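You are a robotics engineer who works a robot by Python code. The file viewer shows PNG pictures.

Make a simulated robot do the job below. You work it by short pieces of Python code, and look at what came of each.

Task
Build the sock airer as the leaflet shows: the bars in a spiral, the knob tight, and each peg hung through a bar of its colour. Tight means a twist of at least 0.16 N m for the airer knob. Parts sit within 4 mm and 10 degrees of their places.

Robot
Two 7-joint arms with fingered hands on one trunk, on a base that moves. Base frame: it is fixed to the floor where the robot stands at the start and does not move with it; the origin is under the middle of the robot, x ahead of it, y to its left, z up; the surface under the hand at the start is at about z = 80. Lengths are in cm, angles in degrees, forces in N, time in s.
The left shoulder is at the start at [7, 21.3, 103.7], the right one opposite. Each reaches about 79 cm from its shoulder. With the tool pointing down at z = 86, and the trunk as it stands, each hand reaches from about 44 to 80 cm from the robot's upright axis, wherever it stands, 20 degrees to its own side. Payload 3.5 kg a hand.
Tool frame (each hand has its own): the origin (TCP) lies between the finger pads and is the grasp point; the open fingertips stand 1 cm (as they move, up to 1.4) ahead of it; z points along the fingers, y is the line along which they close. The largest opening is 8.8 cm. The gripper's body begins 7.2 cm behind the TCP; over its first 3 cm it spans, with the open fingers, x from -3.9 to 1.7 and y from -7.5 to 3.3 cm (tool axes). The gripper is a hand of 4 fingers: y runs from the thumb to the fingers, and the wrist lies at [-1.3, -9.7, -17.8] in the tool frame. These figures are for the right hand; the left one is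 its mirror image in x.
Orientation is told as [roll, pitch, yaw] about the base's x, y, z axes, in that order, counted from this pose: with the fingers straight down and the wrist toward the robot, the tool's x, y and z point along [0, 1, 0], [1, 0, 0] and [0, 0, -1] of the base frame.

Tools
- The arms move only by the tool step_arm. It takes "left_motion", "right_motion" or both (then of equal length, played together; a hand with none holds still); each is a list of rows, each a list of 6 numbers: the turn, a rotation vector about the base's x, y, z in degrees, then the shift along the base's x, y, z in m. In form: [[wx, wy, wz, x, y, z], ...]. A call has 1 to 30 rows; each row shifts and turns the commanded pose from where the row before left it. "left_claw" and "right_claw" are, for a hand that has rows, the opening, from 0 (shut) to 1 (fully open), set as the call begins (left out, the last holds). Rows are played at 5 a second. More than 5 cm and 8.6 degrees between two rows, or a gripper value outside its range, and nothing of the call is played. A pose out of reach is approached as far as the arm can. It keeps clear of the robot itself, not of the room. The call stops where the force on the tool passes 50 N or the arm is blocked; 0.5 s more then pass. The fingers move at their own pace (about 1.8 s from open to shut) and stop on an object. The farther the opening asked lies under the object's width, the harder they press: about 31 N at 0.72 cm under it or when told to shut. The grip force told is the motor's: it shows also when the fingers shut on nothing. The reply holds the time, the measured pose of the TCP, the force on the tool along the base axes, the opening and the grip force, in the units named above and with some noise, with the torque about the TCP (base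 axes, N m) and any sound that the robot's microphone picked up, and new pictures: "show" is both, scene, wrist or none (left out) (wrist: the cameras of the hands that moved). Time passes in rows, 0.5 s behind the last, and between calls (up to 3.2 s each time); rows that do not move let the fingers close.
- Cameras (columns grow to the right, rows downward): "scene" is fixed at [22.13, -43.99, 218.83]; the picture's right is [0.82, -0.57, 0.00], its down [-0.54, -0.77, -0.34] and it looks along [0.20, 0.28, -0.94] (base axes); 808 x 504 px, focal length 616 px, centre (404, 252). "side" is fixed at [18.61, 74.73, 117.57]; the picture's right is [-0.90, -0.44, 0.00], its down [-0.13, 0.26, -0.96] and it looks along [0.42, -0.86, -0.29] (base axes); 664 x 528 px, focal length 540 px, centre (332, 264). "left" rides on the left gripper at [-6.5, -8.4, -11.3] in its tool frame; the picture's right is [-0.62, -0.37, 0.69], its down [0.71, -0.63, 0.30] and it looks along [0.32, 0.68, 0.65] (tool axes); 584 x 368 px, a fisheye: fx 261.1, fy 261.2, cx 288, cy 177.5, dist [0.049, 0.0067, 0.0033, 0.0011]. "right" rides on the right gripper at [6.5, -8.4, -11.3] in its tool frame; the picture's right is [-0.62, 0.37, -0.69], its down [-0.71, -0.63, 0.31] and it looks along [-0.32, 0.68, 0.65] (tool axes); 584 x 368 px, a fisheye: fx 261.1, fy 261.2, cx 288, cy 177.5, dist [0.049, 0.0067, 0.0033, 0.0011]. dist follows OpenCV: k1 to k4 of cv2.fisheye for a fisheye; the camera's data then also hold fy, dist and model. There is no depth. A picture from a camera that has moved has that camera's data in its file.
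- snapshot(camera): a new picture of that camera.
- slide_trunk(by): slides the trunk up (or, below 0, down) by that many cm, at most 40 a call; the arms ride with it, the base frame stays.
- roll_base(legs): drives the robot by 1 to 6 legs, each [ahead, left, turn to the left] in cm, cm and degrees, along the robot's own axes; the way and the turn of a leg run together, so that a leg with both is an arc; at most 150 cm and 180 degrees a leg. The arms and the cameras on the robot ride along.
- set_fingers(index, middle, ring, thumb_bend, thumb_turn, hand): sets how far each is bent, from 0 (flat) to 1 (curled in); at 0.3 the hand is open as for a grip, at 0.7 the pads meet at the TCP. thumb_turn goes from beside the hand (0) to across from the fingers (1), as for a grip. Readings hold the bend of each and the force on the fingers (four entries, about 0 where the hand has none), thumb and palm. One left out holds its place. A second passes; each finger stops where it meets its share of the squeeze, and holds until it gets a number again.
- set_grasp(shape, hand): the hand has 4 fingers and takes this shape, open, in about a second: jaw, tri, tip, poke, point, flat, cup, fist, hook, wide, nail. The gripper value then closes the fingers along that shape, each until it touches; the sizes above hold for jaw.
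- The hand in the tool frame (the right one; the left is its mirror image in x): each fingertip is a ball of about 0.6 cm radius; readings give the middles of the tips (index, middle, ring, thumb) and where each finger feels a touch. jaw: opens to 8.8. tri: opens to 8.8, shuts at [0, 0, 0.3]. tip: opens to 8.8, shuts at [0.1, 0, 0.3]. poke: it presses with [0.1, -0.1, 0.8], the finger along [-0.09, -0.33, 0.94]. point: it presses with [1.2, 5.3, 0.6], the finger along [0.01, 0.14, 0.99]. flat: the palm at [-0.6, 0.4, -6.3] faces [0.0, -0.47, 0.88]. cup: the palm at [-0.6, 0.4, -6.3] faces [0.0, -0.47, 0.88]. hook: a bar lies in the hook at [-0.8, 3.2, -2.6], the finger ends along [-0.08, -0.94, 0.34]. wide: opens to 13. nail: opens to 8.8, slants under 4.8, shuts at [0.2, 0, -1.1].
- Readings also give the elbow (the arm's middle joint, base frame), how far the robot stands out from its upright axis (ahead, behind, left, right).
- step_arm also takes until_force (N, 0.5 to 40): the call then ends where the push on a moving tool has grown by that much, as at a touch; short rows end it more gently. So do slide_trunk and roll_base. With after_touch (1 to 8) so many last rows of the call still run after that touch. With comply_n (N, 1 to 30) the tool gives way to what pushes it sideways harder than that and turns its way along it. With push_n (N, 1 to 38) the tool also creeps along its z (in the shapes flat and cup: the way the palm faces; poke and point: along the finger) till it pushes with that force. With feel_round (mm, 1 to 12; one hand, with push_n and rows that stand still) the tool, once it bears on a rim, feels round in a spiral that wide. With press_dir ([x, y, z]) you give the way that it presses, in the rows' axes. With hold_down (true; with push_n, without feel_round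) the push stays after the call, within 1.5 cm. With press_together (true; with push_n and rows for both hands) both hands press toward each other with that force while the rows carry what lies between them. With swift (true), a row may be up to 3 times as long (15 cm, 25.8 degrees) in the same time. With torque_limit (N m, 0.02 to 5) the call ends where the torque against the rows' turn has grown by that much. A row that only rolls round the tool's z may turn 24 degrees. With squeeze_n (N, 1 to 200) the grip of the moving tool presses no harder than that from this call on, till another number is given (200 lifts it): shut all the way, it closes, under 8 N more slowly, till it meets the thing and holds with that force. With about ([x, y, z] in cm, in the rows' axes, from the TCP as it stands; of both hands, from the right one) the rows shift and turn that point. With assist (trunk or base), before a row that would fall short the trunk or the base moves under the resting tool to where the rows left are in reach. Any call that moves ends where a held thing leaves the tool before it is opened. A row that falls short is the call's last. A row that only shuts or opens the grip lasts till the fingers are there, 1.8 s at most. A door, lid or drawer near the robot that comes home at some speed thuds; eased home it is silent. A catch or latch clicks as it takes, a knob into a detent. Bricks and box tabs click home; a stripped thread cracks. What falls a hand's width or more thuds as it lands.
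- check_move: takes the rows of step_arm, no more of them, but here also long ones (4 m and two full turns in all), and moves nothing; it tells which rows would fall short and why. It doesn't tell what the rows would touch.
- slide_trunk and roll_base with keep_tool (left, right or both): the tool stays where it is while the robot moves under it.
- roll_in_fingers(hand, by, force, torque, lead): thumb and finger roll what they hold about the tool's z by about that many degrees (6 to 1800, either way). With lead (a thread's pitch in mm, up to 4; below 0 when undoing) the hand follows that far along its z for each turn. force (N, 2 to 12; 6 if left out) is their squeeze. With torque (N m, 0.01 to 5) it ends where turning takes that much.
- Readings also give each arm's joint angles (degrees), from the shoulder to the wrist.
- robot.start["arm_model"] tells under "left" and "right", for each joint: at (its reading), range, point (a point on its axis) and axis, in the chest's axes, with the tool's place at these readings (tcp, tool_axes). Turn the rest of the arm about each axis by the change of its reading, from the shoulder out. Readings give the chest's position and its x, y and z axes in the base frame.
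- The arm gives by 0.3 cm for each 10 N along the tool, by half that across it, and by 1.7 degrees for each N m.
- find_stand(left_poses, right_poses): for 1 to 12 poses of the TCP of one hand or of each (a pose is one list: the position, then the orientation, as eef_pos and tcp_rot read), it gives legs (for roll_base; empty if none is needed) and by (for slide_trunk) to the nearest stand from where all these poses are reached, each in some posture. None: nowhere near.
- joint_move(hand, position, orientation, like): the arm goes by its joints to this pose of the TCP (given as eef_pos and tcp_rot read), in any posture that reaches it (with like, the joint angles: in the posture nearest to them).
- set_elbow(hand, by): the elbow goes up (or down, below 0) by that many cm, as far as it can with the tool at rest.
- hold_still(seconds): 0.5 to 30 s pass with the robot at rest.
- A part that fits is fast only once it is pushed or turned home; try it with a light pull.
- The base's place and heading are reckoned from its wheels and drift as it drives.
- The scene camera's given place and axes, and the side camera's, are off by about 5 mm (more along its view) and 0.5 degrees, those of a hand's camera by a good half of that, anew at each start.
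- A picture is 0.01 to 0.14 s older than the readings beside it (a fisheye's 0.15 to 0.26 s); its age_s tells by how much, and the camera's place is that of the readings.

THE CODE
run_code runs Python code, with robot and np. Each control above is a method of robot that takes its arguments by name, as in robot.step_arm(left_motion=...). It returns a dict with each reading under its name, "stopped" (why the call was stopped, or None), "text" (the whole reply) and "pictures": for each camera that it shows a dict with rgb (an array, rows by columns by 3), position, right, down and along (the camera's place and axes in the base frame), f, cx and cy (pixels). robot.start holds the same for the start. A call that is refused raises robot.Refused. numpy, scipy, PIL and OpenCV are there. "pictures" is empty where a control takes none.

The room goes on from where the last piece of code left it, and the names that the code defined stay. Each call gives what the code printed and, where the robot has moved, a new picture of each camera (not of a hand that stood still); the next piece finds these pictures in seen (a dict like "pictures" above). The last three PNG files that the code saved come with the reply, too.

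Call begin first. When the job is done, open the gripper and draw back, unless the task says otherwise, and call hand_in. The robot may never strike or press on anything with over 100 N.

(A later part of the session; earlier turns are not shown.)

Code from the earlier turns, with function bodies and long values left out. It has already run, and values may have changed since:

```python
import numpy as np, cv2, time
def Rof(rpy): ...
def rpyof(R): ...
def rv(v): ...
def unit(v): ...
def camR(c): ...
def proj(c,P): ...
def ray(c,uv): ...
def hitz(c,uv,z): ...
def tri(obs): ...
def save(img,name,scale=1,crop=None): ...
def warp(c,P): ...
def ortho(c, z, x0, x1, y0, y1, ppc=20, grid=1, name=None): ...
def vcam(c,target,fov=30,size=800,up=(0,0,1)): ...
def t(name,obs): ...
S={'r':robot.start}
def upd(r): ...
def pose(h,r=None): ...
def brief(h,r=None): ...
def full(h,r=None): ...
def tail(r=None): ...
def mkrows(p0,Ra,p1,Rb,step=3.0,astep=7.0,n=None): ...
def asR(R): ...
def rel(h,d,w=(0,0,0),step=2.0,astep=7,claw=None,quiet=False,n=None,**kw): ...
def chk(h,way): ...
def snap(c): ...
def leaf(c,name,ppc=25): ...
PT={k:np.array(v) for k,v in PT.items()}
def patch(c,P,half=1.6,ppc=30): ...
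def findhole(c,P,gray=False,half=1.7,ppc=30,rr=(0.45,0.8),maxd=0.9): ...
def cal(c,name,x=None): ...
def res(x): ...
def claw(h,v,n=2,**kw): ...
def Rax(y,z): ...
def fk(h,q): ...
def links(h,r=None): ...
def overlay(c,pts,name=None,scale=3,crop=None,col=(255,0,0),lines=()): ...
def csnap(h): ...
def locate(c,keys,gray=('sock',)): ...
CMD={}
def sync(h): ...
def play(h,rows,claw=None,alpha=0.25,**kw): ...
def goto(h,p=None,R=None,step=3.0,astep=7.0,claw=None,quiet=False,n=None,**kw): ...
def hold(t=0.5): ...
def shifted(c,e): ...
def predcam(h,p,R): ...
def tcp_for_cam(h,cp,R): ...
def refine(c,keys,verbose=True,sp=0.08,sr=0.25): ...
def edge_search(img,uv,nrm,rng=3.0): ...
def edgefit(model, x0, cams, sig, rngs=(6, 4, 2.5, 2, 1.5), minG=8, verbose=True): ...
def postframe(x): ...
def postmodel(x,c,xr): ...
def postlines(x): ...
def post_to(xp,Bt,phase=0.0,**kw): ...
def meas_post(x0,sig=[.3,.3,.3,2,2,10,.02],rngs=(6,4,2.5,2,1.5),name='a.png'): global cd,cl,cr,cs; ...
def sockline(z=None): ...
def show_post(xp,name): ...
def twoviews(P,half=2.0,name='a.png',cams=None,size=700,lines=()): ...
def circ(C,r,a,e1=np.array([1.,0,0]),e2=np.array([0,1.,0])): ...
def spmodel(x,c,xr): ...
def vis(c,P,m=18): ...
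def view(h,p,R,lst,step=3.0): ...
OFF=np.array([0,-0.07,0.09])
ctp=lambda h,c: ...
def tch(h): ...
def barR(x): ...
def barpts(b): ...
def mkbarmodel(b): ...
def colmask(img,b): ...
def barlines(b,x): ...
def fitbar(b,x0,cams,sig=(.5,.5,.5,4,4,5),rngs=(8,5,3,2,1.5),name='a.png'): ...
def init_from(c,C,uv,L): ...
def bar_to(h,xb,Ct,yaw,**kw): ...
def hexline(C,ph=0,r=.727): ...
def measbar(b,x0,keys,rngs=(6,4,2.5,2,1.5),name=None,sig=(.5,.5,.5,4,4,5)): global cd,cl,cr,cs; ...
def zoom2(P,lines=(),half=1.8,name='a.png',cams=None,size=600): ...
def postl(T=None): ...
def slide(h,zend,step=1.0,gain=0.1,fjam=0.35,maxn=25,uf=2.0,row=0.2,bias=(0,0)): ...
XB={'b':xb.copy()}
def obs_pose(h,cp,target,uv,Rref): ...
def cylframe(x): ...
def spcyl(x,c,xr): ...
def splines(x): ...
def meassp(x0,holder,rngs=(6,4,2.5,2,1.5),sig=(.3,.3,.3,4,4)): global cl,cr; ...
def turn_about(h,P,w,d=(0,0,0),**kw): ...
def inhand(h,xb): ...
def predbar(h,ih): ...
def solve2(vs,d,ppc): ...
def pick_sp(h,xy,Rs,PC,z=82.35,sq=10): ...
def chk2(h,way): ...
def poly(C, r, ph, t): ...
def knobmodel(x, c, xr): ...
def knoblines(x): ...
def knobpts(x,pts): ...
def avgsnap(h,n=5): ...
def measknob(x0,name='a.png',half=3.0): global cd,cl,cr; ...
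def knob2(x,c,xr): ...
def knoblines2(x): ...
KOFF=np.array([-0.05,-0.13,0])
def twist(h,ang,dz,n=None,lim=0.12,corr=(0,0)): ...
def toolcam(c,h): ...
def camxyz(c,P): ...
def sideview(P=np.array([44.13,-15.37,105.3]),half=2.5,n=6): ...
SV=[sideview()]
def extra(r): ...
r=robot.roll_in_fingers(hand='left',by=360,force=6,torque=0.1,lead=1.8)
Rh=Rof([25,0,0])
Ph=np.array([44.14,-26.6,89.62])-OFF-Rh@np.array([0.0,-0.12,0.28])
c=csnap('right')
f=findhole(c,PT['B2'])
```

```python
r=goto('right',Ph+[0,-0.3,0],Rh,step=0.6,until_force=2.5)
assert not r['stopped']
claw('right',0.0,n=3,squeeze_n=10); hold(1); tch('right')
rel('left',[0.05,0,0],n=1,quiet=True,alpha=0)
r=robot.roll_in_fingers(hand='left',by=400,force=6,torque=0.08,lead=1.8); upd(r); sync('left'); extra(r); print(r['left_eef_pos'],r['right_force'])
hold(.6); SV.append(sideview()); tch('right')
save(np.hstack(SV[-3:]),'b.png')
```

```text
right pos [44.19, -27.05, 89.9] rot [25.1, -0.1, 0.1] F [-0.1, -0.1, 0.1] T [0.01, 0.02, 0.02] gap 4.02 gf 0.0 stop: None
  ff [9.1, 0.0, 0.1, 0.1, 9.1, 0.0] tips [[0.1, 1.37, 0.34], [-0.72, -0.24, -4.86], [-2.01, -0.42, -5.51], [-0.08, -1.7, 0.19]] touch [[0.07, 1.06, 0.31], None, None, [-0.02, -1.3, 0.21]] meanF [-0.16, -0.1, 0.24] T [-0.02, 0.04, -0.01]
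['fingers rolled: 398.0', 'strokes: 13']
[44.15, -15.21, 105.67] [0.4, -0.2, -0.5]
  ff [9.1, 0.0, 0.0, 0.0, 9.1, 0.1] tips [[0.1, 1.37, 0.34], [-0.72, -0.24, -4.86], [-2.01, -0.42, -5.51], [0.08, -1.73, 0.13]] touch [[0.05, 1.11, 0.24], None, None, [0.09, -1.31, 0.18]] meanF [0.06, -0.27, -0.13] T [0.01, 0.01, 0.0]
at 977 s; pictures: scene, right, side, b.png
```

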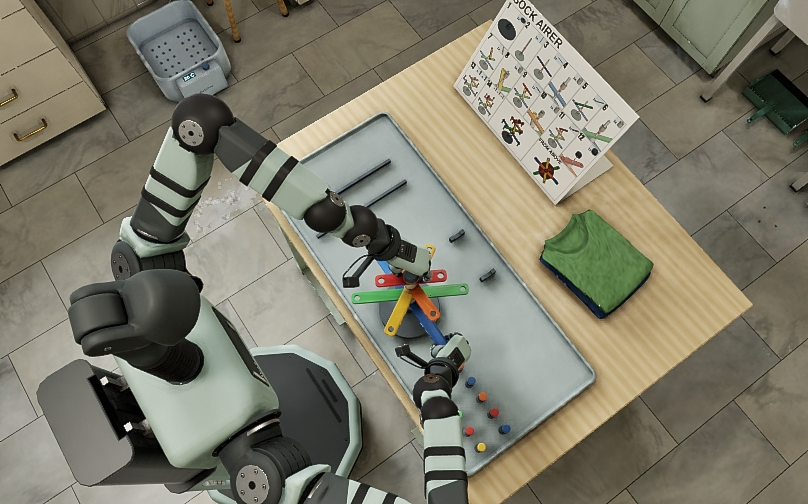

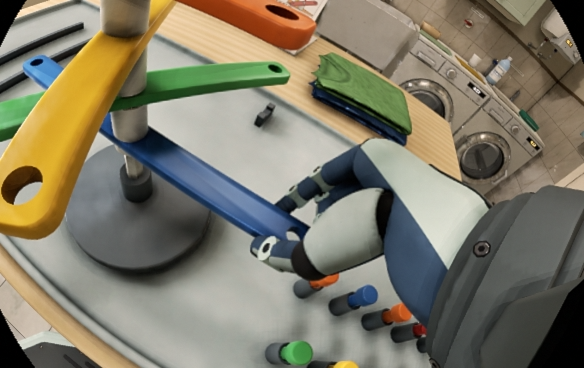

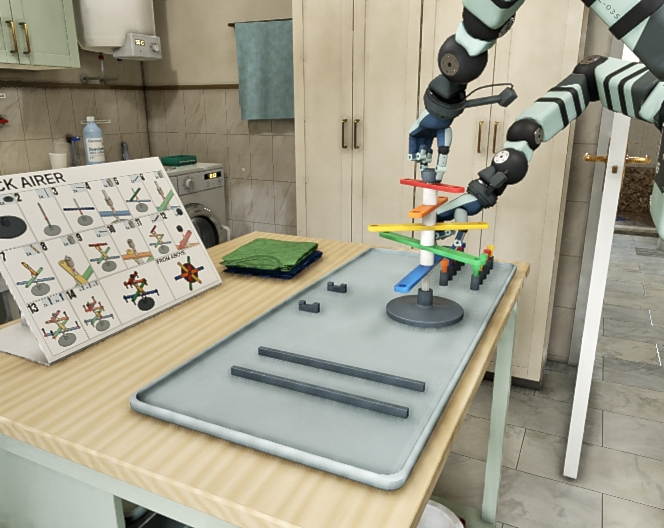

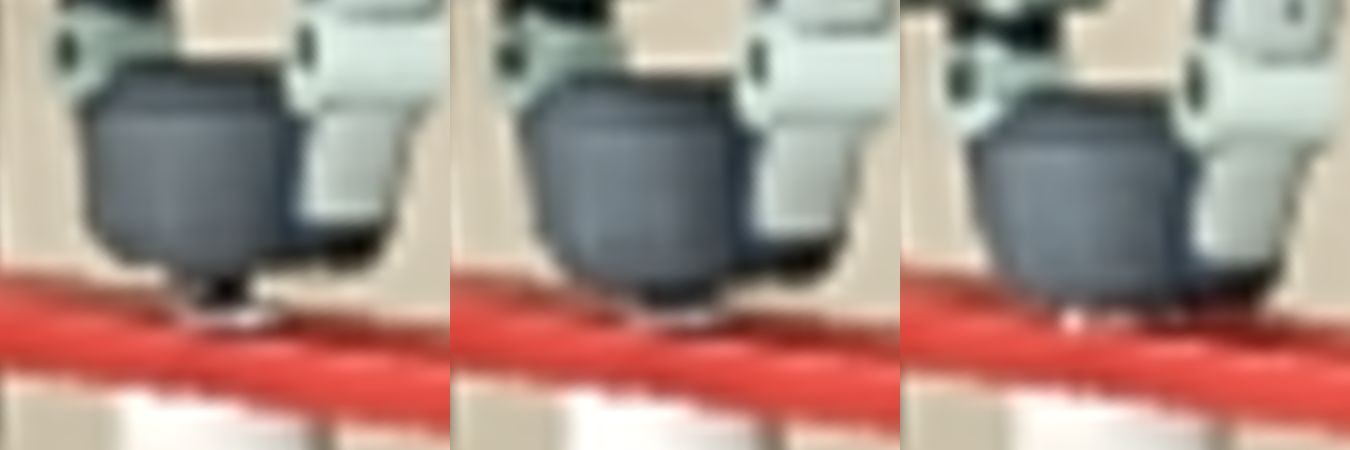

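```python
r=robot.roll_in_fingers(hand='left',by=300,force=6,torque=0.08,lead=1.5); upd(r); sync('left'); extra(r); print(r['left_eef_pos'],r['right_force'])
hold(.6); SV.append(sideview()); tch('right')
save(np.hstack(SV[-3:]),'b.png')
```

```text
['fingers rolled: 300.0', 'strokes: 11']
[44.12, -15.24, 105.62] [0.9, 1.2, 0.8]
  ff [9.7, 0.0, 0.1, 0.0, 9.2, 0.0] tips [[0.07, 1.38, 0.32], [-0.72, -0.24, -4.86], [-2.01, -0.42, -5.51], [-0.06, -1.76, 0.28]] touch [[0.03, 1.12, 0.32], None, None, [-0.07, -1.3, 0.22]] meanF [0.14, 0.31, 0.31] T [0.0, 0.01, -0.08]
at 1003 s; pictures: scene, side, b.png
```

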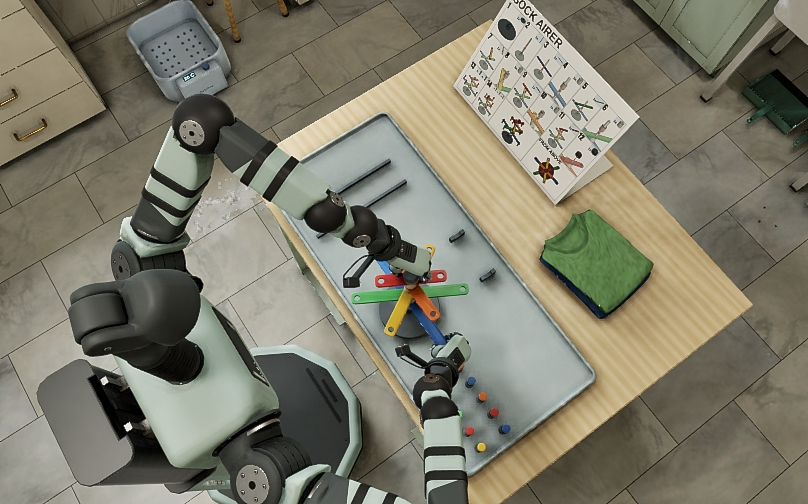

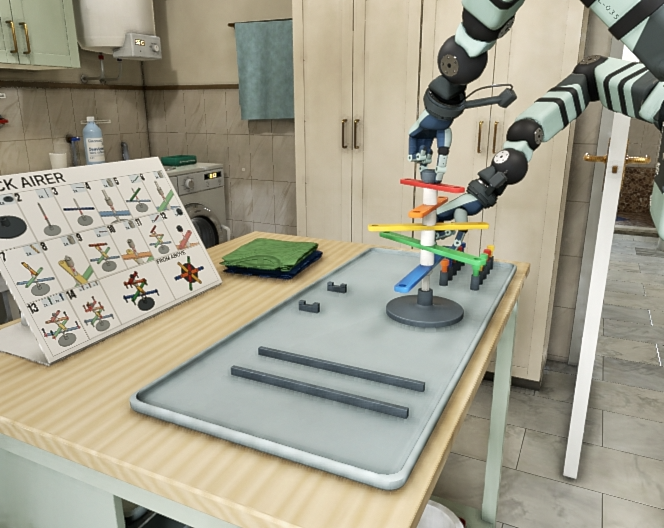

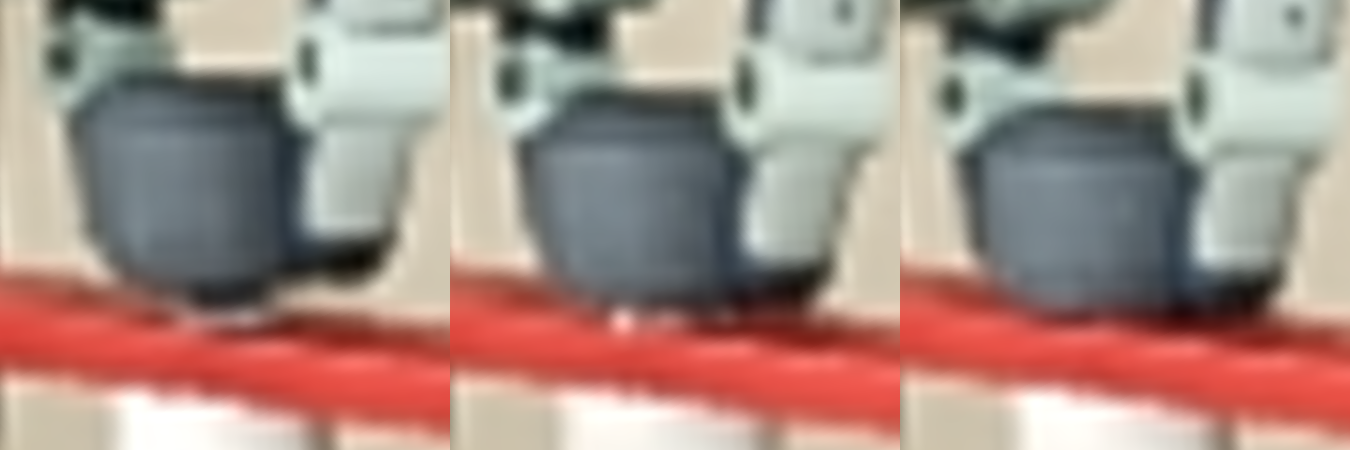

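```python
def meanT(h,n=6):
    T=[];F=[];F2=[]; o='right' if h=='left' else 'left'
    for i in range(n):
        r=hold(0.5); T.append(r[h+'_ft_torque']); F.append(r[h+'_mean force']); F2.append(r[o+'_mean force'])
    return np.mean(T,0),np.mean(F,0),np.mean(F2,0)
claw('left',0.56,n=3)
goto('left',[44.1,-15.42,105.95],Rof([0,0,-30]),astep=6,quiet=True)
r=robot.set_grasp(shape='tri',hand='left'); upd(r)
claw('left',0.5,n=5)
goto('left',[44.1,-15.42,105.72],Rof([0,0,-30]),step=0.2); hold(.5)
T0,F0,G0=meanT('left',8); print('free',T0,F0,G0)
claw('left',0.0,n=3,squeeze_n=22); hold(1); tch('left')
T,F,G=meanT('left',4); print(T,F,G)
```

```text
left pos [44.08, -15.38, 105.55] rot [0.0, 0.0, -29.7] F [0.0, -0.2, -0.2] T [0.01, 0.0, -0.02] gap 4.48 gf 0.1 stop: None
free [-0.008  0.004 -0.01 ] [-0.08  -0.059  0.068] [ 0.135 -0.086  0.   ]
  ff [6.2, 8.3, 0.0, 0.0, 15.3, 0.0] tips [[-0.68, 1.46, 0.34], [0.75, 1.57, 0.33], [2.16, -0.4, -5.49], [-0.02, -1.82, 0.14]] touch [[-0.49, 1.17, 0.26], [0.67, 1.29, 0.27], None, [0.01, -1.48, 0.17]] meanF [-1.61, -0.28, -0.07] T [-0.05, 0.0, -0.02]
[-0.013 -0.02  -0.005] [-1.652 -0.62  -0.07 ] [ 0.013 -0.012  0.095]
at 1019 s; pictures: scene, left, side
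```

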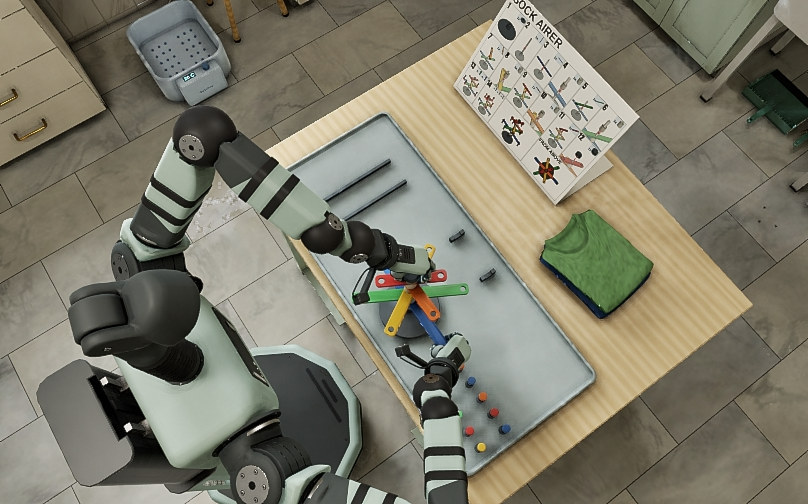

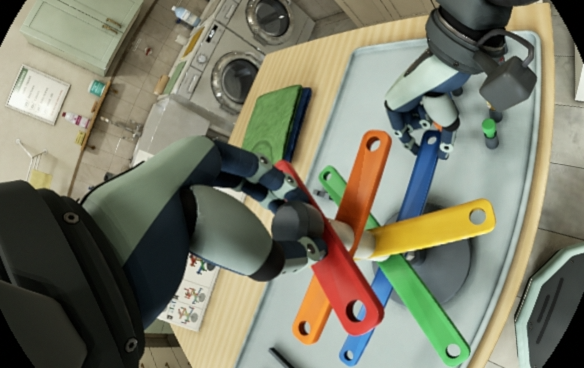

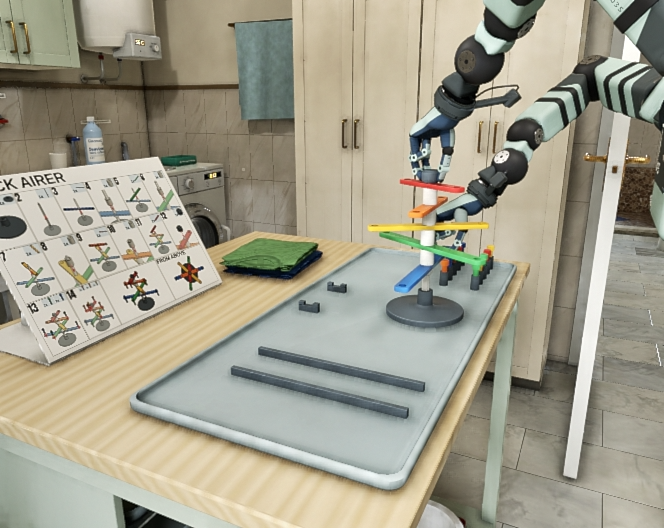

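```python
def tw(ang,F,n=2,lim=0.2):
    h='left'; p,R=CMD[h]; P=p+R@KOFF; rows=[]; prev=p; corr=np.r_[np.clip(0.035*F[:2],-.07,.07),np.clip(0.02*F[2],-.04,.04)]
    for i in range(1,n+1):
        q=P+rv([0,0,ang*i/n])@(p-P)+corr*i/n
        rows.append([0,0,ang/n]+list((q-prev)/100)); prev=q
    r=play(h,rows,alpha=0,torque_limit=lim); stp=r['stopped']; hd=[l for l in r['text'].split('\n') if 'heard' in l or 'sound' in l]
    T,F,G=meanT(h,4); r=S['r']
    print(r[h+'_eef_pos'],r[h+'_tcp_rot'][2],'T',T.round(3),'F',F.round(2),'right',G.round(2),'gf',r[h+'_gripper_force'],stp or '',hd or '')
    return T,F,stp
for i in range(10):
    T,F,stp=tw(-8,F)
    if T[2]>0.09 or stp: break
```

```text
[44.05, -15.4, 105.54] -37.5 T [-0.005  0.02   0.065] F [-2.26 -0.26 -0.67] right [-0.07 -0.4  -0.14] gf 22.0  
[43.8, -15.6, 105.63] -45.9 T [-0.035 -0.017 -0.012] F [ 0.02 -0.7  -0.12] right [ 0.06 -0.04 -0.05] gf 21.8  
[43.81, -15.62, 105.64] -53.4 T [-0.012 -0.02   0.038] F [-1.77  1.72 -0.19] right [-0.06 -0.72  0.12] gf 21.8  
[43.8, -15.51, 105.62] -61.7 T [-0.03  -0.005  0.032] F [-0.22  0.16  0.04] right [-0.17 -0.18  0.08] gf 22.0  
[43.66, -15.47, 105.51] -69.4 T [ 0.022 -0.    -0.005] F [-0.72  1.68  0.  ] right [ 0.2  -0.6   0.11] gf 21.5  
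[43.64, -15.43, 105.51] -77.4 T [-0.008  0.012  0.018] F [ 1.53  2.03 -0.02] right [-0.06 -0.4   0.22] gf 22.2  
[43.8, -15.31, 105.6] -85.7 T [-0.01   0.002  0.032] F [-0.82  1.99 -0.05] right [ 0.23 -0.67  0.01] gf 21.9  
[43.69, -15.23, 105.64] -93.7 T [0.005 0.005 0.028] F [-0.13  0.39 -0.21] right [-0.04 -0.03 -0.21] gf 21.7  
[43.72, -15.23, 105.63] -101.4 T [-0.012  0.015  0.038] F [-0.65  3.12 -0.26] right [ 0.07 -0.98 -0.02] gf 22.1  
[43.69, -15.31, 105.65] -109.7 T [-0.02   0.012  0.04 ] F [0.86 2.6  0.06] right [ 0.14 -0.62  0.07] gf 21.7
at 1048 s; pictures: scene, left, side
```

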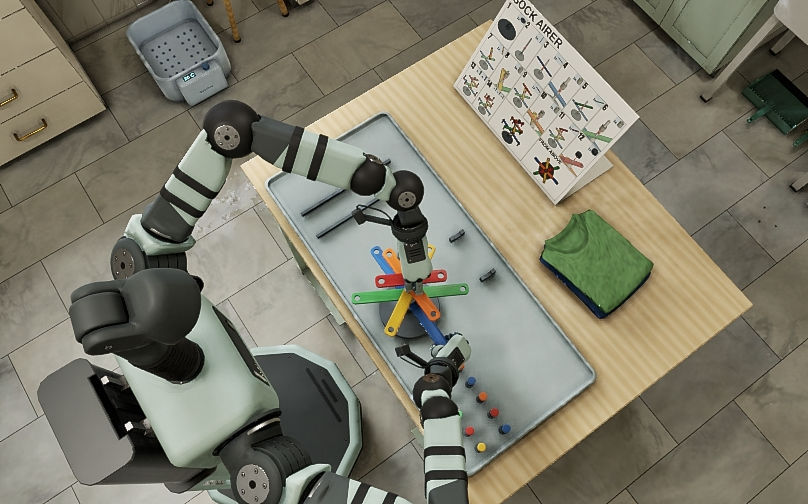

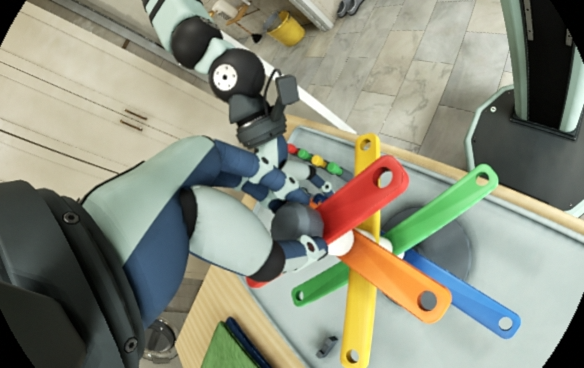

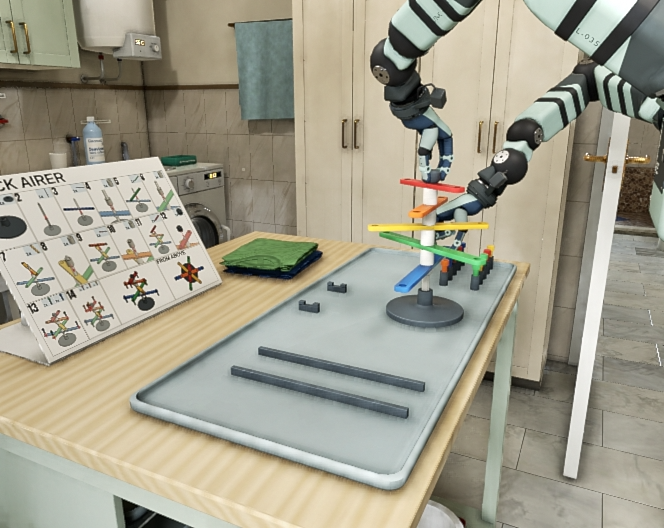

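```python
def regrip(yaw=-22,p=(43.92,-15.62,105.62)):
    claw('left',0.52,n=3); hold(.5)
    goto('left',p,Rof([0,0,yaw]),astep=7,quiet=True); hold(.5)
    claw('left',0.0,n=3,squeeze_n=22); hold(1); tch('left')
    return meanT('left',3)
T,F,G=regrip(); print(T,F,G)
SV.append(sideview())
for i in range(10):
    T,F,stp=tw(-9,F)
    if T[2]>0.09 or stp: break
save(np.hstack(SV[-2:]+[sideview()]),'b.png')
```

```text
ff [10.1, 12.8, 0.1, 0.0, 21.7, 0.1] tips [[-0.76, 1.23, 0.23], [0.81, 1.71, 0.4], [2.08, -0.39, -5.51], [0.01, -1.75, 0.29]] touch [[-0.63, 1.03, 0.3], [0.6, 1.5, 0.4], None, [-0.03, -1.43, 0.24]] meanF [-0.33, -1.21, 0.0] T [-0.01, -0.02, 0.03]
[ 0.01  -0.013  0.007] [-0.223 -1.41   0.213] [-0.017  0.183 -0.063]
[43.82, -15.83, 105.48] -30.5 T [-0.002 -0.022  0.048] F [-1.41  0.86  0.04] right [-0.19  0.12 -0.04] gf 21.7  
[43.72, -15.71, 105.5] -39.6 T [ 0.018 -0.01   0.04 ] F [-2.24  1.48 -0.14] right [-0.04 -0.46 -0.02] gf 21.8  
[43.8, -15.73, 105.57] -48.4 T [0.012 0.012 0.032] F [-2.17  2.37 -0.06] right [ 0.19 -0.74  0.07] gf 22.5  
[43.52, -15.7, 105.4] -57.5 T [ 0.005 -0.01   0.045] F [ 0.64  2.37 -0.06] right [ 0.12 -0.7   0.06] gf 22.3  
[43.48, -15.53, 105.42] -66.7 T [-0.008 -0.015  0.048] F [-0.98  3.04 -0.14] right [ 0.39 -1.16  0.06] gf 22.4  
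[43.52, -15.49, 105.44] -75.8 T [-0.03  -0.02   0.067] F [-1.86  3.03 -0.01] right [-0.02 -1.27  0.07] gf 21.8  
[43.43, -15.33, 105.5] -84.9 T [-0.035 -0.02  -0.003] F [0.23 3.02 0.05] right [-0.07 -1.03  0.06] gf 21.4  
[43.33, -15.38, 105.49] -93.3 T [-0.012 -0.015  0.1  ] F [ 0.7   3.08 -0.12] right [-0.15 -1.08 -0.08] gf 22.4
at 1082 s; pictures: scene, left, side, b.png
```

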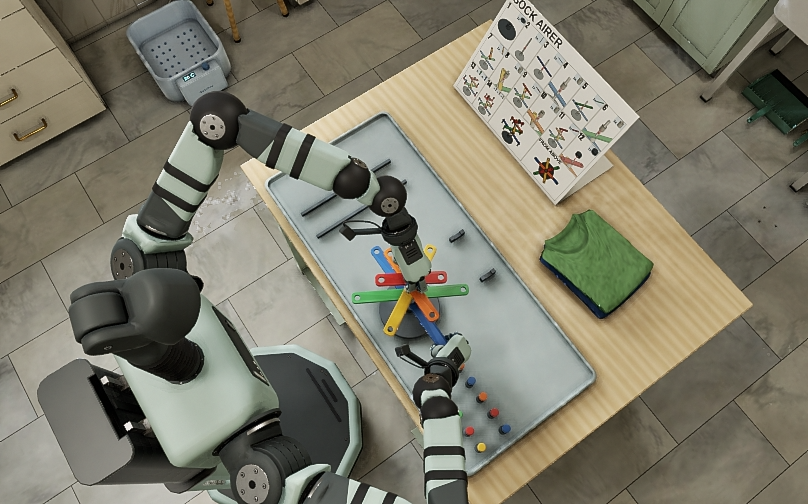

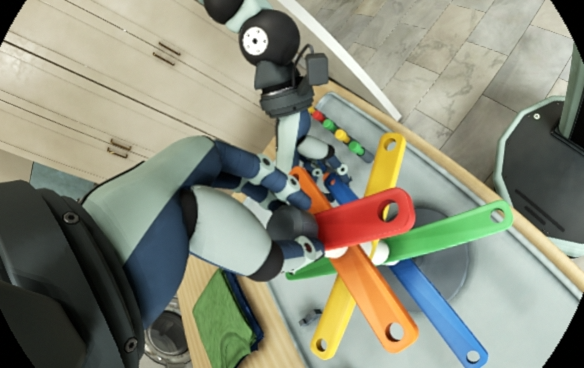

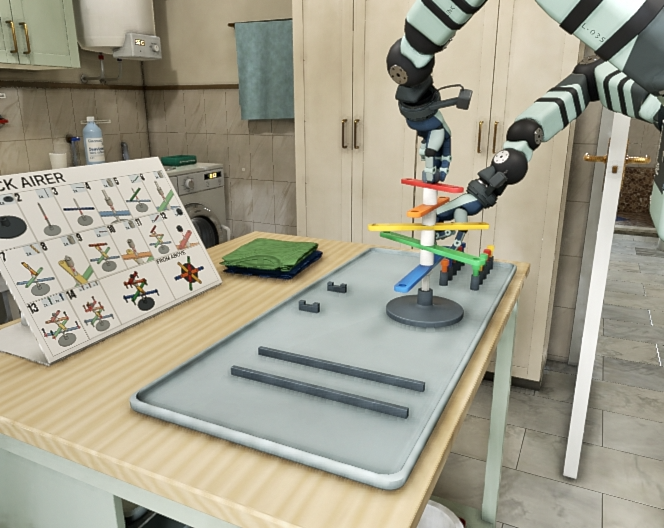

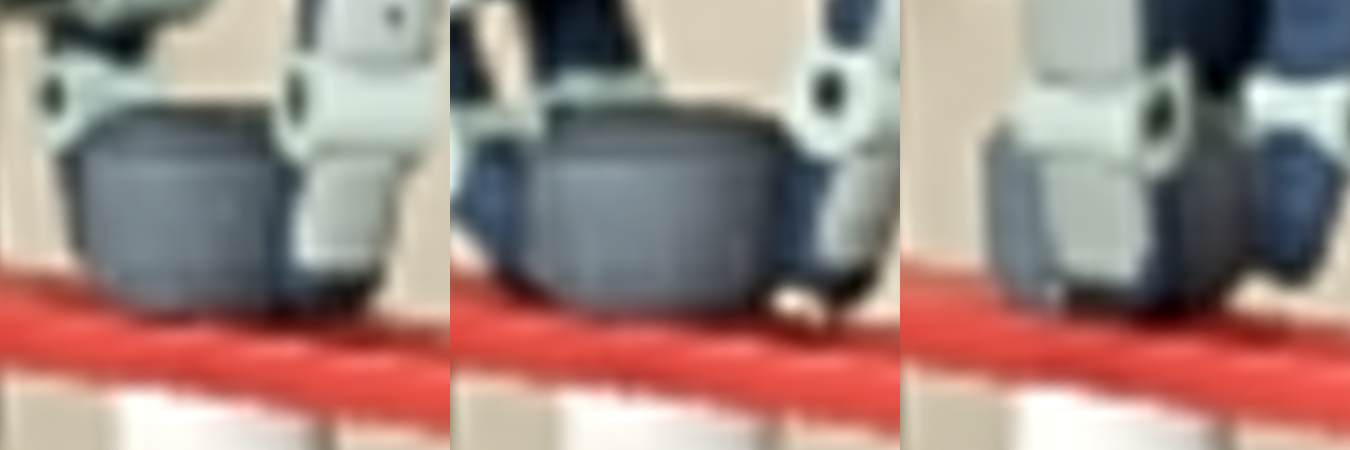

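```python
rel('left',[0.03,0.12,0],n=2,quiet=True,alpha=0); print(meanT('left',3))
rel('left',[0.0,0.08,0],n=2,quiet=True,alpha=0); print(meanT('left',3))
T,F,G=regrip(-35,(44.02,-15.3,105.65)); print(S['r']['left_eef_pos'],T,F,G)
```

```text
(array([-0.03 ,  0.007,  0.06 ]), array([-0.877,  2.427, -0.247]), array([-0.2  , -1.037, -0.007]))
(array([-0.057,  0.003,  0.03 ]), array([-1.403,  1.99 , -0.08 ]), array([ 0.04 , -0.733, -0.097]))
  ff [10.9, 11.8, 0.1, 0.1, 21.2, 0.0] tips [[-0.66, 1.48, 0.35], [0.87, 1.81, 0.37], [2.14, -0.35, -5.44], [-0.1, -1.76, 0.24]] touch [[-0.42, 1.29, 0.35], [0.79, 1.49, 0.29], None, [0.01, -1.44, 0.06]] meanF [-1.13, -2.77, -0.16] T [-0.05, -0.05, -0.02]
[43.95, -15.48, 105.42] [-0.03  -0.043 -0.053] [-0.797 -2.477 -0.113] [0.36  0.473 0.2  ]
at 1096 s; pictures: scene, left, side
```

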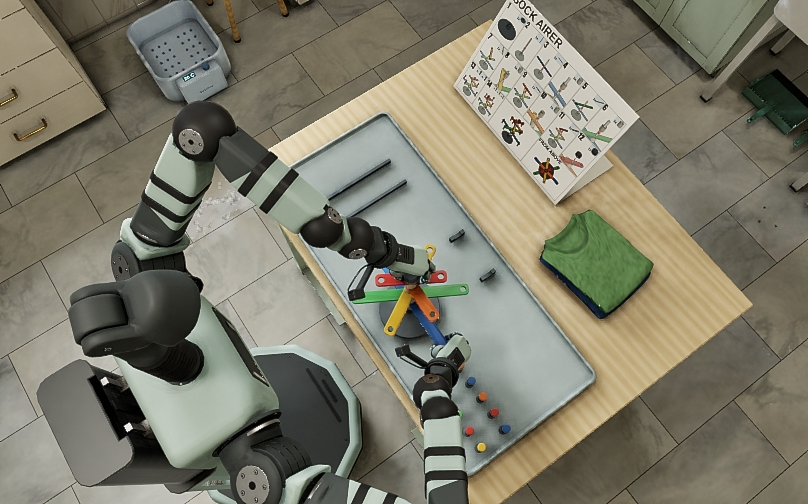

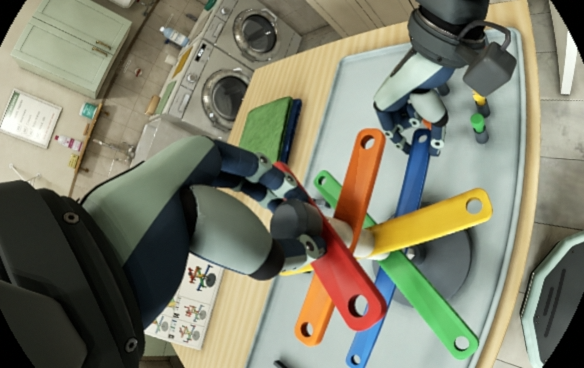

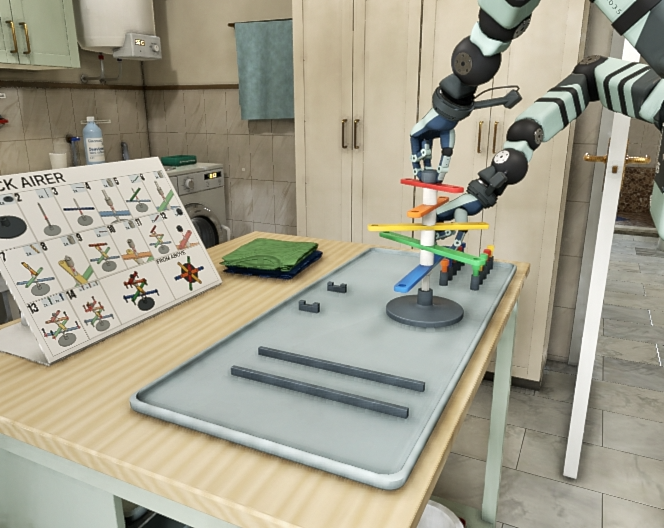

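```python
KOFF=np.array([0.35,-0.05,0])
claw('left',0.5,n=3); hold(.5)
rel('left',[0.03,-0.02,0.3],n=2,quiet=True,alpha=0); hold(.5); print(S['r']['left_eef_pos'])
claw('left',0.0,n=3,squeeze_n=22); hold(1); tch('left')
T,F,G=meanT('left',2); print(T,F,G)
for i in range(3):
    if np.hypot(*F[:2])<0.8: break
    rel('left',np.r_[np.clip(0.04*F[:2],-.1,.1),0],n=1,quiet=True,alpha=0); T,F,G=meanT('left',2); print(S['r']['left_eef_pos'],T,F,G)
for i in range(8):
    T,F,stp=tw(-6,F,lim=0.25)
    if T[2]>0.13 or stp: break
```

```text
[43.97, -15.36, 105.9]
  ff [10.0, 10.9, 0.0, 0.0, 19.3, 0.0] tips [[-0.78, 1.61, 0.25], [0.65, 1.78, 0.3], [2.08, -0.43, -5.53], [0.02, -1.9, 0.17]] touch [[-0.66, 1.34, 0.2], [0.63, 1.39, 0.15], None, [0.05, -1.54, 0.14]] meanF [0.31, -0.65, -2.39] T [-0.02, -0.03, -0.03]
[-0.03  -0.02  -0.025] [ 0.54  -0.155 -2.695] [0.19 0.04 0.13]
[43.91, -15.3, 105.78] -40.5 T [-0.057 -0.048  0.045] F [ 2.26 -0.56 -0.14] right [-0.24  0.03  0.2 ] gf 22.0  
[43.91, -15.31, 105.77] -46.5 T [-0.05  -0.045  0.047] F [-0.02 -0.56  0.08] right [-0.03  0.09 -0.05] gf 21.7  
[43.9, -15.31, 105.77] -52.4 T [-0.058 -0.05   0.057] F [ 0.26 -0.26  0.06] right [-0.2  -0.14  0.3 ] gf 22.2  
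[44.01, -15.34, 105.69] -58.2 T [-0.07  -0.048  0.065] F [0.56 0.34 0.07] right [ 0.01 -0.18  0.23] gf 22.1  
[44.01, -15.3, 105.69] -64.5 T [-0.08  -0.025  0.07 ] F [ 0.27 -0.62 -0.05] right [-0.41  0.06 -0.12] gf 22.3  
[44.02, -15.24, 105.74] -70.5 T [-0.082  0.     0.06 ] F [-0.52 -2.27 -0.02] right [ 0.18  1.19 -0.08] gf 21.9  
[43.99, -15.24, 105.73] -76.3 T [-0.068 -0.017  0.078] F [ 0.31 -0.61 -0.07] right [0.05 0.04 0.17] gf 21.4  
[43.99, -15.25, 105.72] -82.4 T [-0.073  0.     0.09 ] F [ 0.55  0.25 -0.06] right [-0.06 -0.12 -0.07] gf 22.3
at 1126 s; pictures: scene, left, side
```

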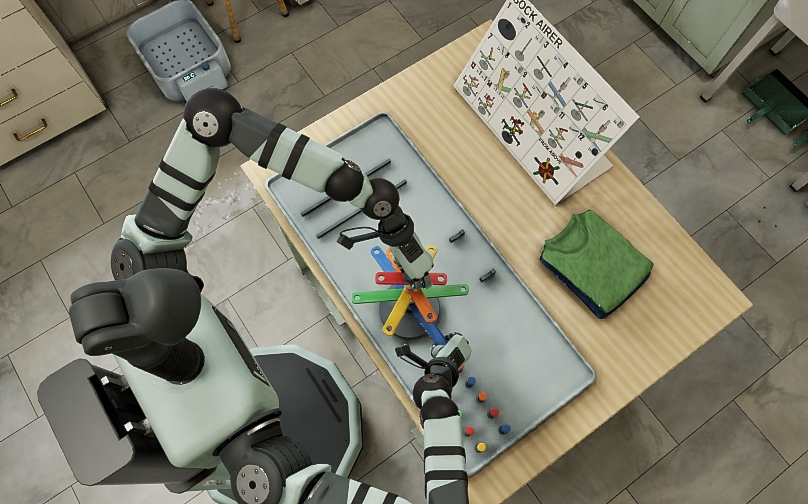

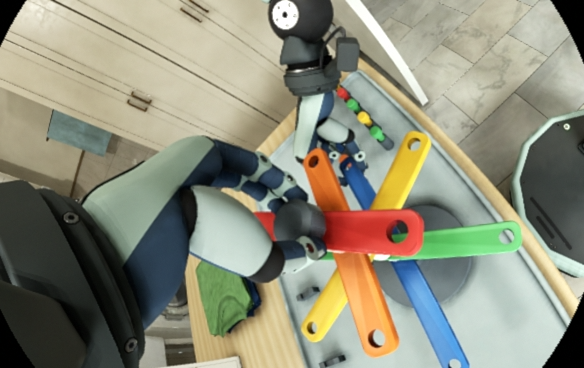

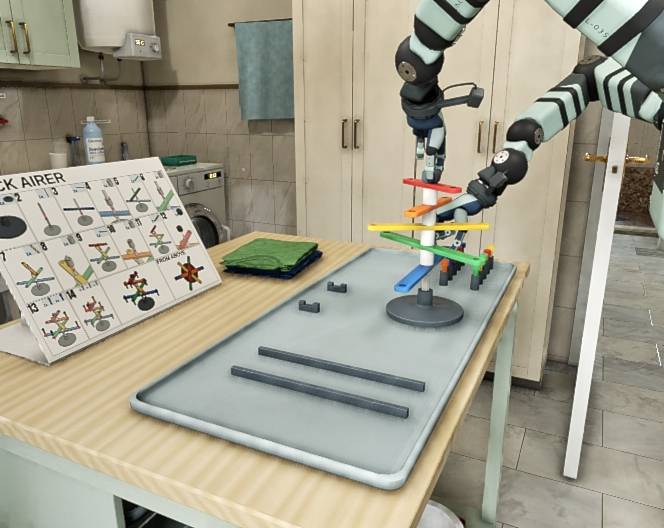

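```python
XB['o']=np.array([44.13,-15.35,100.75,91.5,0,0])
def allbars(cams=None,X=None,verbose=True):
    import io,contextlib
    cams=cams or [csnap('left'),csnap('right'),avgsnap('scene',3),avgsnap('side',3)]; out={}
    for b in 'bgyor':
        with contextlib.redirect_stdout(io.StringIO()):
            x=fitbar(b,(X or XB)[b],cams,sig=(.3,.3,.1,6,2,2),rngs=(10,7,5,3,2,1.5),name=None)
        out[b]=x
        if verbose: print(b,x.round(2),'dyaw',round(x[3]-XB[b][3],1))
    return out,cams
XN,cams=allbars()
lines=sum([list(barlines(b,XN[b])) for b in XN],[])
save(np.vstack([overlay(c,[],None,2,lines=lines) for c in cams[:2]]),'a.png')
```

```text
b [ 44.3  -15.34  89.74 -89.62   0.87   1.16] dyaw 0.6
g [ 44.32 -15.35  93.52 149.83  -0.02   0.6 ] dyaw 0.3
y [  44.23  -15.38   97.16 -152.3    -0.03    1.24] dyaw -2.7
o [ 43.88 -15.42 100.7   88.55   0.63  11.97] dyaw -3.0
r [ 44.3  -15.42 104.3  -35.7    0.11  -0.75] dyaw -4.3
at 1126 s; pictures: a.png
```

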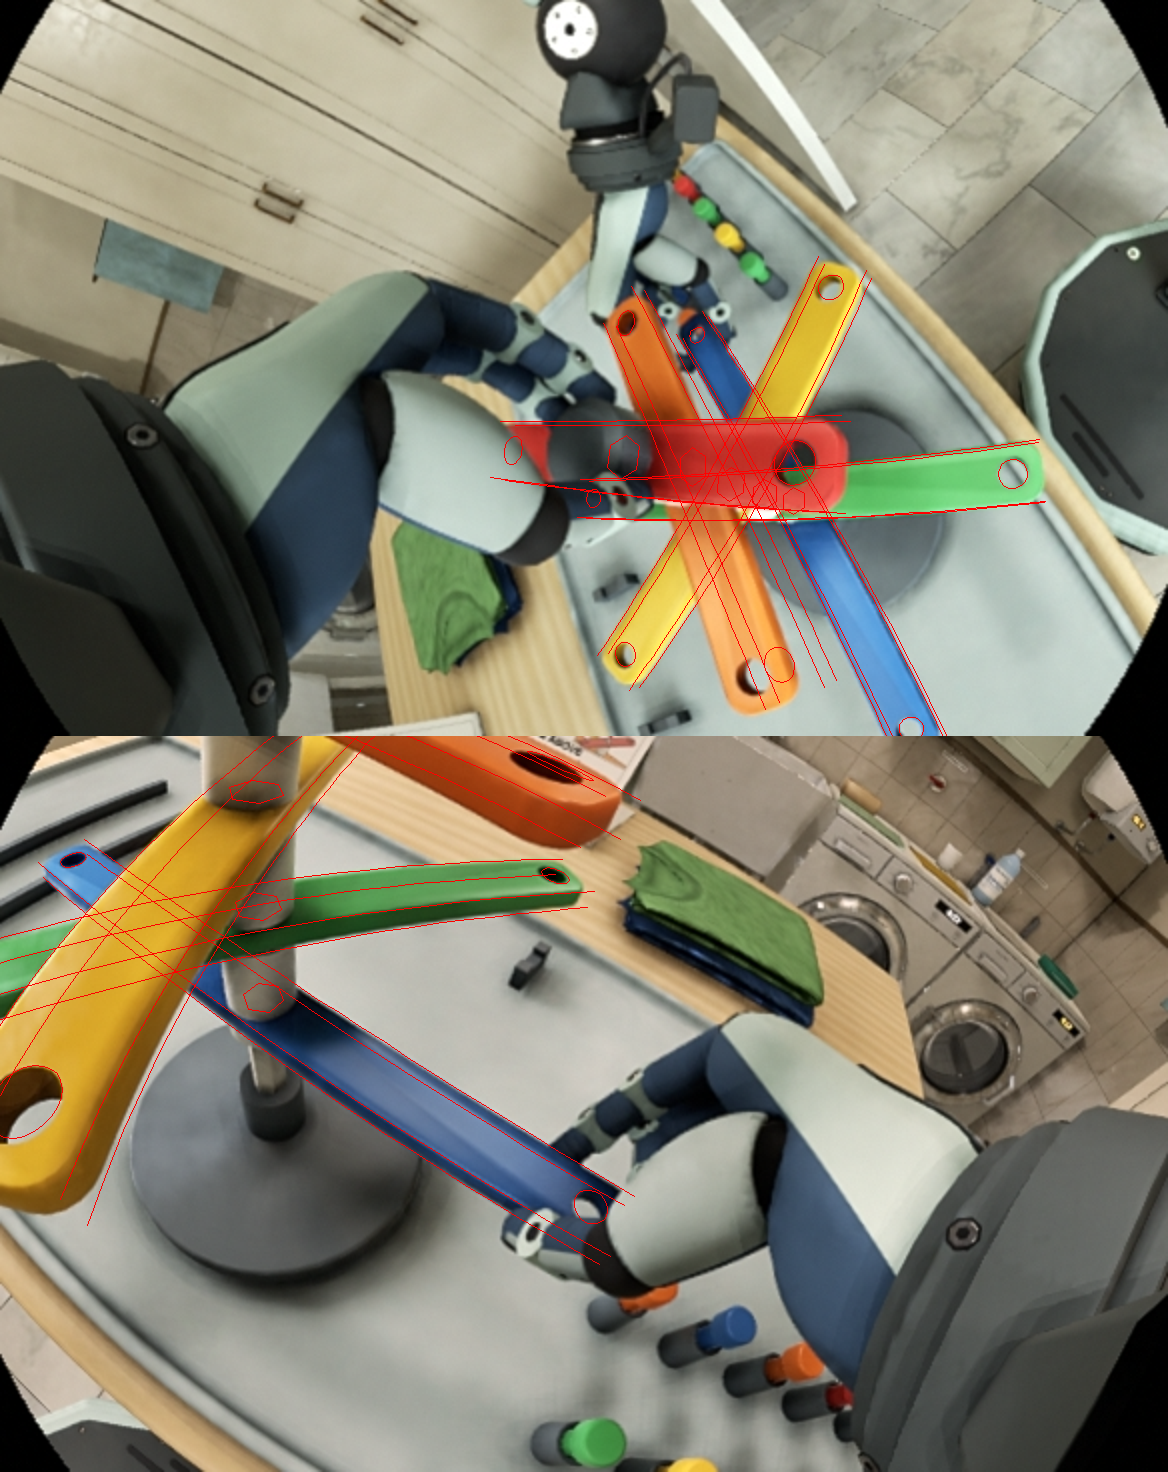

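```python
for i in range(5):
    T,F,stp=tw(-6,F,lim=0.25)
    if T[2]>0.2 or stp: break
def holeyaws(cams):
    for k,rad in (('B0',13),('B2',13),('G0',11.2),('G2',11.2),('Y0',9.4),('Y2',9.4),('O0',7.6),('O2',7.6),('R0',5.8),('R2',5.8)):
        o=[]
        for c in cams:
            f=findhole(c,PT[k],maxd=1.3,half=2.2)
            if f: d=f[2]-[44.15,-15.37,0]; o.append((round(float(np.degrees(np.arctan2(d[1],d[0]))),1),round(float(np.hypot(d[0],d[1])),2)))
        print(k,o)
holeyaws([csnap('left'),csnap('right'),avgsnap('scene')])
```

```text
[43.99, -15.23, 105.72] -88.2 T [-0.075 -0.008  0.073] F [0.4  0.1  0.14] right [-0.02 -0.12 -0.09] gf 22.5  
[43.9, -15.22, 105.62] -94.3 T [-0.053  0.008  0.082] F [-0.15 -0.47 -0.98] right [-0.08  0.28  0.06] gf 21.8  
[43.91, -15.21, 105.61] -100.3 T [-0.035  0.008  0.1  ] F [ 0.05 -0.29 -1.  ] right [-0.16  0.42 -0.02] gf 22.3  
[43.92, -15.17, 105.62] -106.4 T [-0.05   0.012  0.112] F [-0.5  -0.33 -1.11] right [0.07 0.12 0.04] gf 22.4  
[43.99, -15.2, 105.69] -112.6 T [-0.09   0.023  0.1  ] F [ 0.26 -0.38 -1.24] right [-0.05  0.18  0.12] gf 22.2  
B0 [(90.3, 13.0), (90.0, 13.03), (89.8, 12.95)]
B2 []
G0 [(-28.9, 11.22), (-29.8, 11.22)]
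G2 [(150.2, 11.14)]
Y0 []
Y2 [(-151.7, 9.38)]
O0 [(85.2, 7.63), (84.4, 7.5)]
O2 [(-96.5, 7.55), (-95.7, 7.66)]
R0 [(-36.2, 5.85)]
R2 [(145.3, 5.73)]
at 1140 s; pictures: scene, left, side
```

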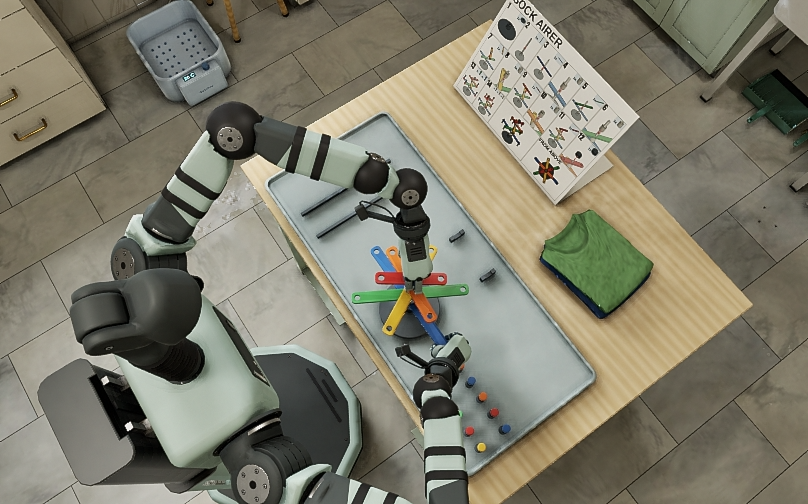

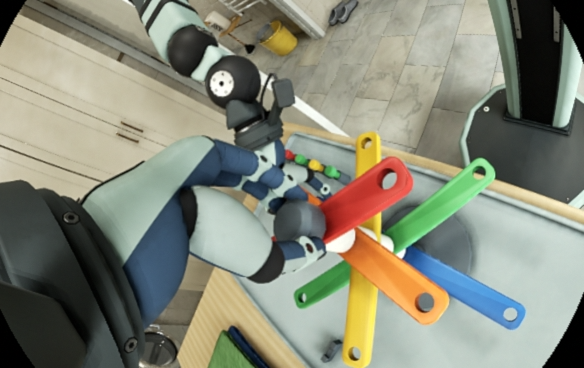

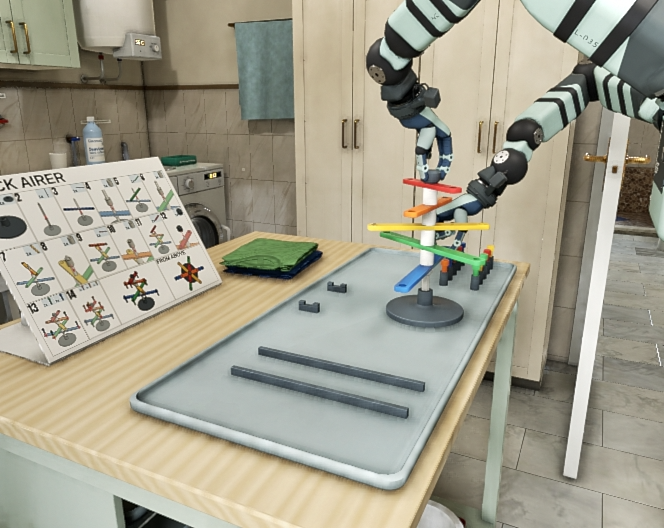

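```python
def regrip2(yaw,p=(43.97,-15.33,105.8)):
    claw('left',0.52,n=3); hold(.5)
    goto('left',p,Rof([0,0,yaw]),astep=7,quiet=True); r=hold(.5)
    e=np.array(p)-r['left_eef_pos']
    if np.abs(e).max()>0.12: rel('left',e*0.7,n=1,quiet=True,alpha=0); r=hold(.5)
    T0,F0,G0=meanT('left',6); print('free',r['left_eef_pos'],T0,F0)
    claw('left',0.0,n=3,squeeze_n=24); hold(1); tch('left')
    T,F,G=meanT('left',2); print(T,F,G)
    for i in range(3):
        if np.hypot(*F[:2])<0.8: break
        rel('left',np.r_[np.clip(0.04*F[:2],-.1,.1),0],n=1,quiet=True,alpha=0); T,F,G=meanT('left',2); print(S['r']['left_eef_pos'],T,F,G)
    return T,F,G
T,F,G=regrip2(-32)
for i in range(10):
    T,F,stp=tw(-8,F,lim=0.3)
    if T[2]>0.22 or stp: break
holeyaws([csnap('left'),csnap('right'),avgsnap('scene')])
```

```text
free [43.92, -15.37, 105.76] [0.008 0.    0.01 ] [ 0.128 -0.03   0.1  ]
  ff [10.3, 10.5, 0.0, 0.1, 20.4, 0.0] tips [[-0.84, 1.71, 0.28], [0.77, 1.9, 0.31], [2.1, -0.39, -5.43], [-0.12, -1.62, 0.23]] touch [[-0.68, 1.47, 0.21], [0.73, 1.56, 0.19], None, [-0.03, -1.29, 0.06]] meanF [-0.11, -0.67, 0.0] T [-0.05, -0.05, 0.07]
[-0.05  -0.005  0.02 ] [-0.19  -1.405  0.015] [-0.265  0.2   -0.03 ]
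[43.73, -15.44, 105.65] [-0.055 -0.055  0.03 ] [ 0.195 -0.83   0.025] [-0.36   0.255 -0.21 ]
[43.8, -15.47, 105.52] [-0.055 -0.035  0.015] [-0.285 -0.035 -0.085] [ 0.085 -0.275  0.115]
[43.78, -15.42, 105.5] -39.2 T [-0.028 -0.058  0.092] F [1.05 1.46 0.19] right [-0.28 -0.58 -0.04] gf 24.8  
[43.85, -15.35, 105.54] -47.6 T [-0.025 -0.065  0.12 ] F [0.97 0.38 0.01] right [-0.08  0.06  0.15] gf 23.9  
[43.92, -15.33, 105.57] -55.6 T [-0.035 -0.05   0.115] F [-0.49  0.96  0.08] right [ 0.25 -0.44 -0.14] gf 24.3  
[43.83, -15.16, 105.68] -63.3 T [-0.042 -0.05   0.165] F [ 2.4  -1.99 -0.3 ] right [-0.41  0.06  0.69] gf 23.5  
[43.84, -15.17, 105.68] -71.5 T [-0.03  -0.053  0.14 ] F [ 0.65 -0.06 -0.37] right [-0.04 -0.42  0.24] gf 23.8  
[43.82, -15.13, 105.69] -79.7 T [-0.055 -0.03   0.123] F [ 1.06 -0.45  0.  ] right [ 0.01  0.22 -0.04] gf 24.5  
[43.87, -15.06, 105.62] -87.3 T [-0.062 -0.012  0.175] F [ 1.36 -0.64 -0.3 ] right [-0.22  0.31  0.12] gf 23.5  
[43.88, -15.01, 105.61] -95.4 T [-0.05  -0.012  0.158] F [ 1.42 -0.18 -0.22] right [-0.04  0.05 -0.05] gf 23.8  
[43.89, -15.12, 105.69] -103.3 T [-0.058  0.003  0.19 ] F [ 2.62 -0.94 -0.12] right [-0.76 -0.2   0.26] gf 24.0  
[43.93, -15.14, 105.68] -111.4 T [-0.065  0.025  0.172] F [-0.13  0.57 -1.04] right [-0.39 -1.4   0.03] gf 23.8  
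B0 [(90.8, 13.02), (90.2, 13.01), (90.0, 12.93)]
B2 []
G0 [(-29.1, 11.2), (-30.0, 11.22)]
G2 [(150.5, 11.15)]
Y0 []
Y2 [(-151.8, 9.39)]
O0 [(85.5, 7.64)]
O2 [(-97.5, 7.62), (-96.4, 7.72)]
R0 [(-37.4, 5.87)]
R2 [(145.1, 5.72)]
at 1186 s; pictures: scene, side
```

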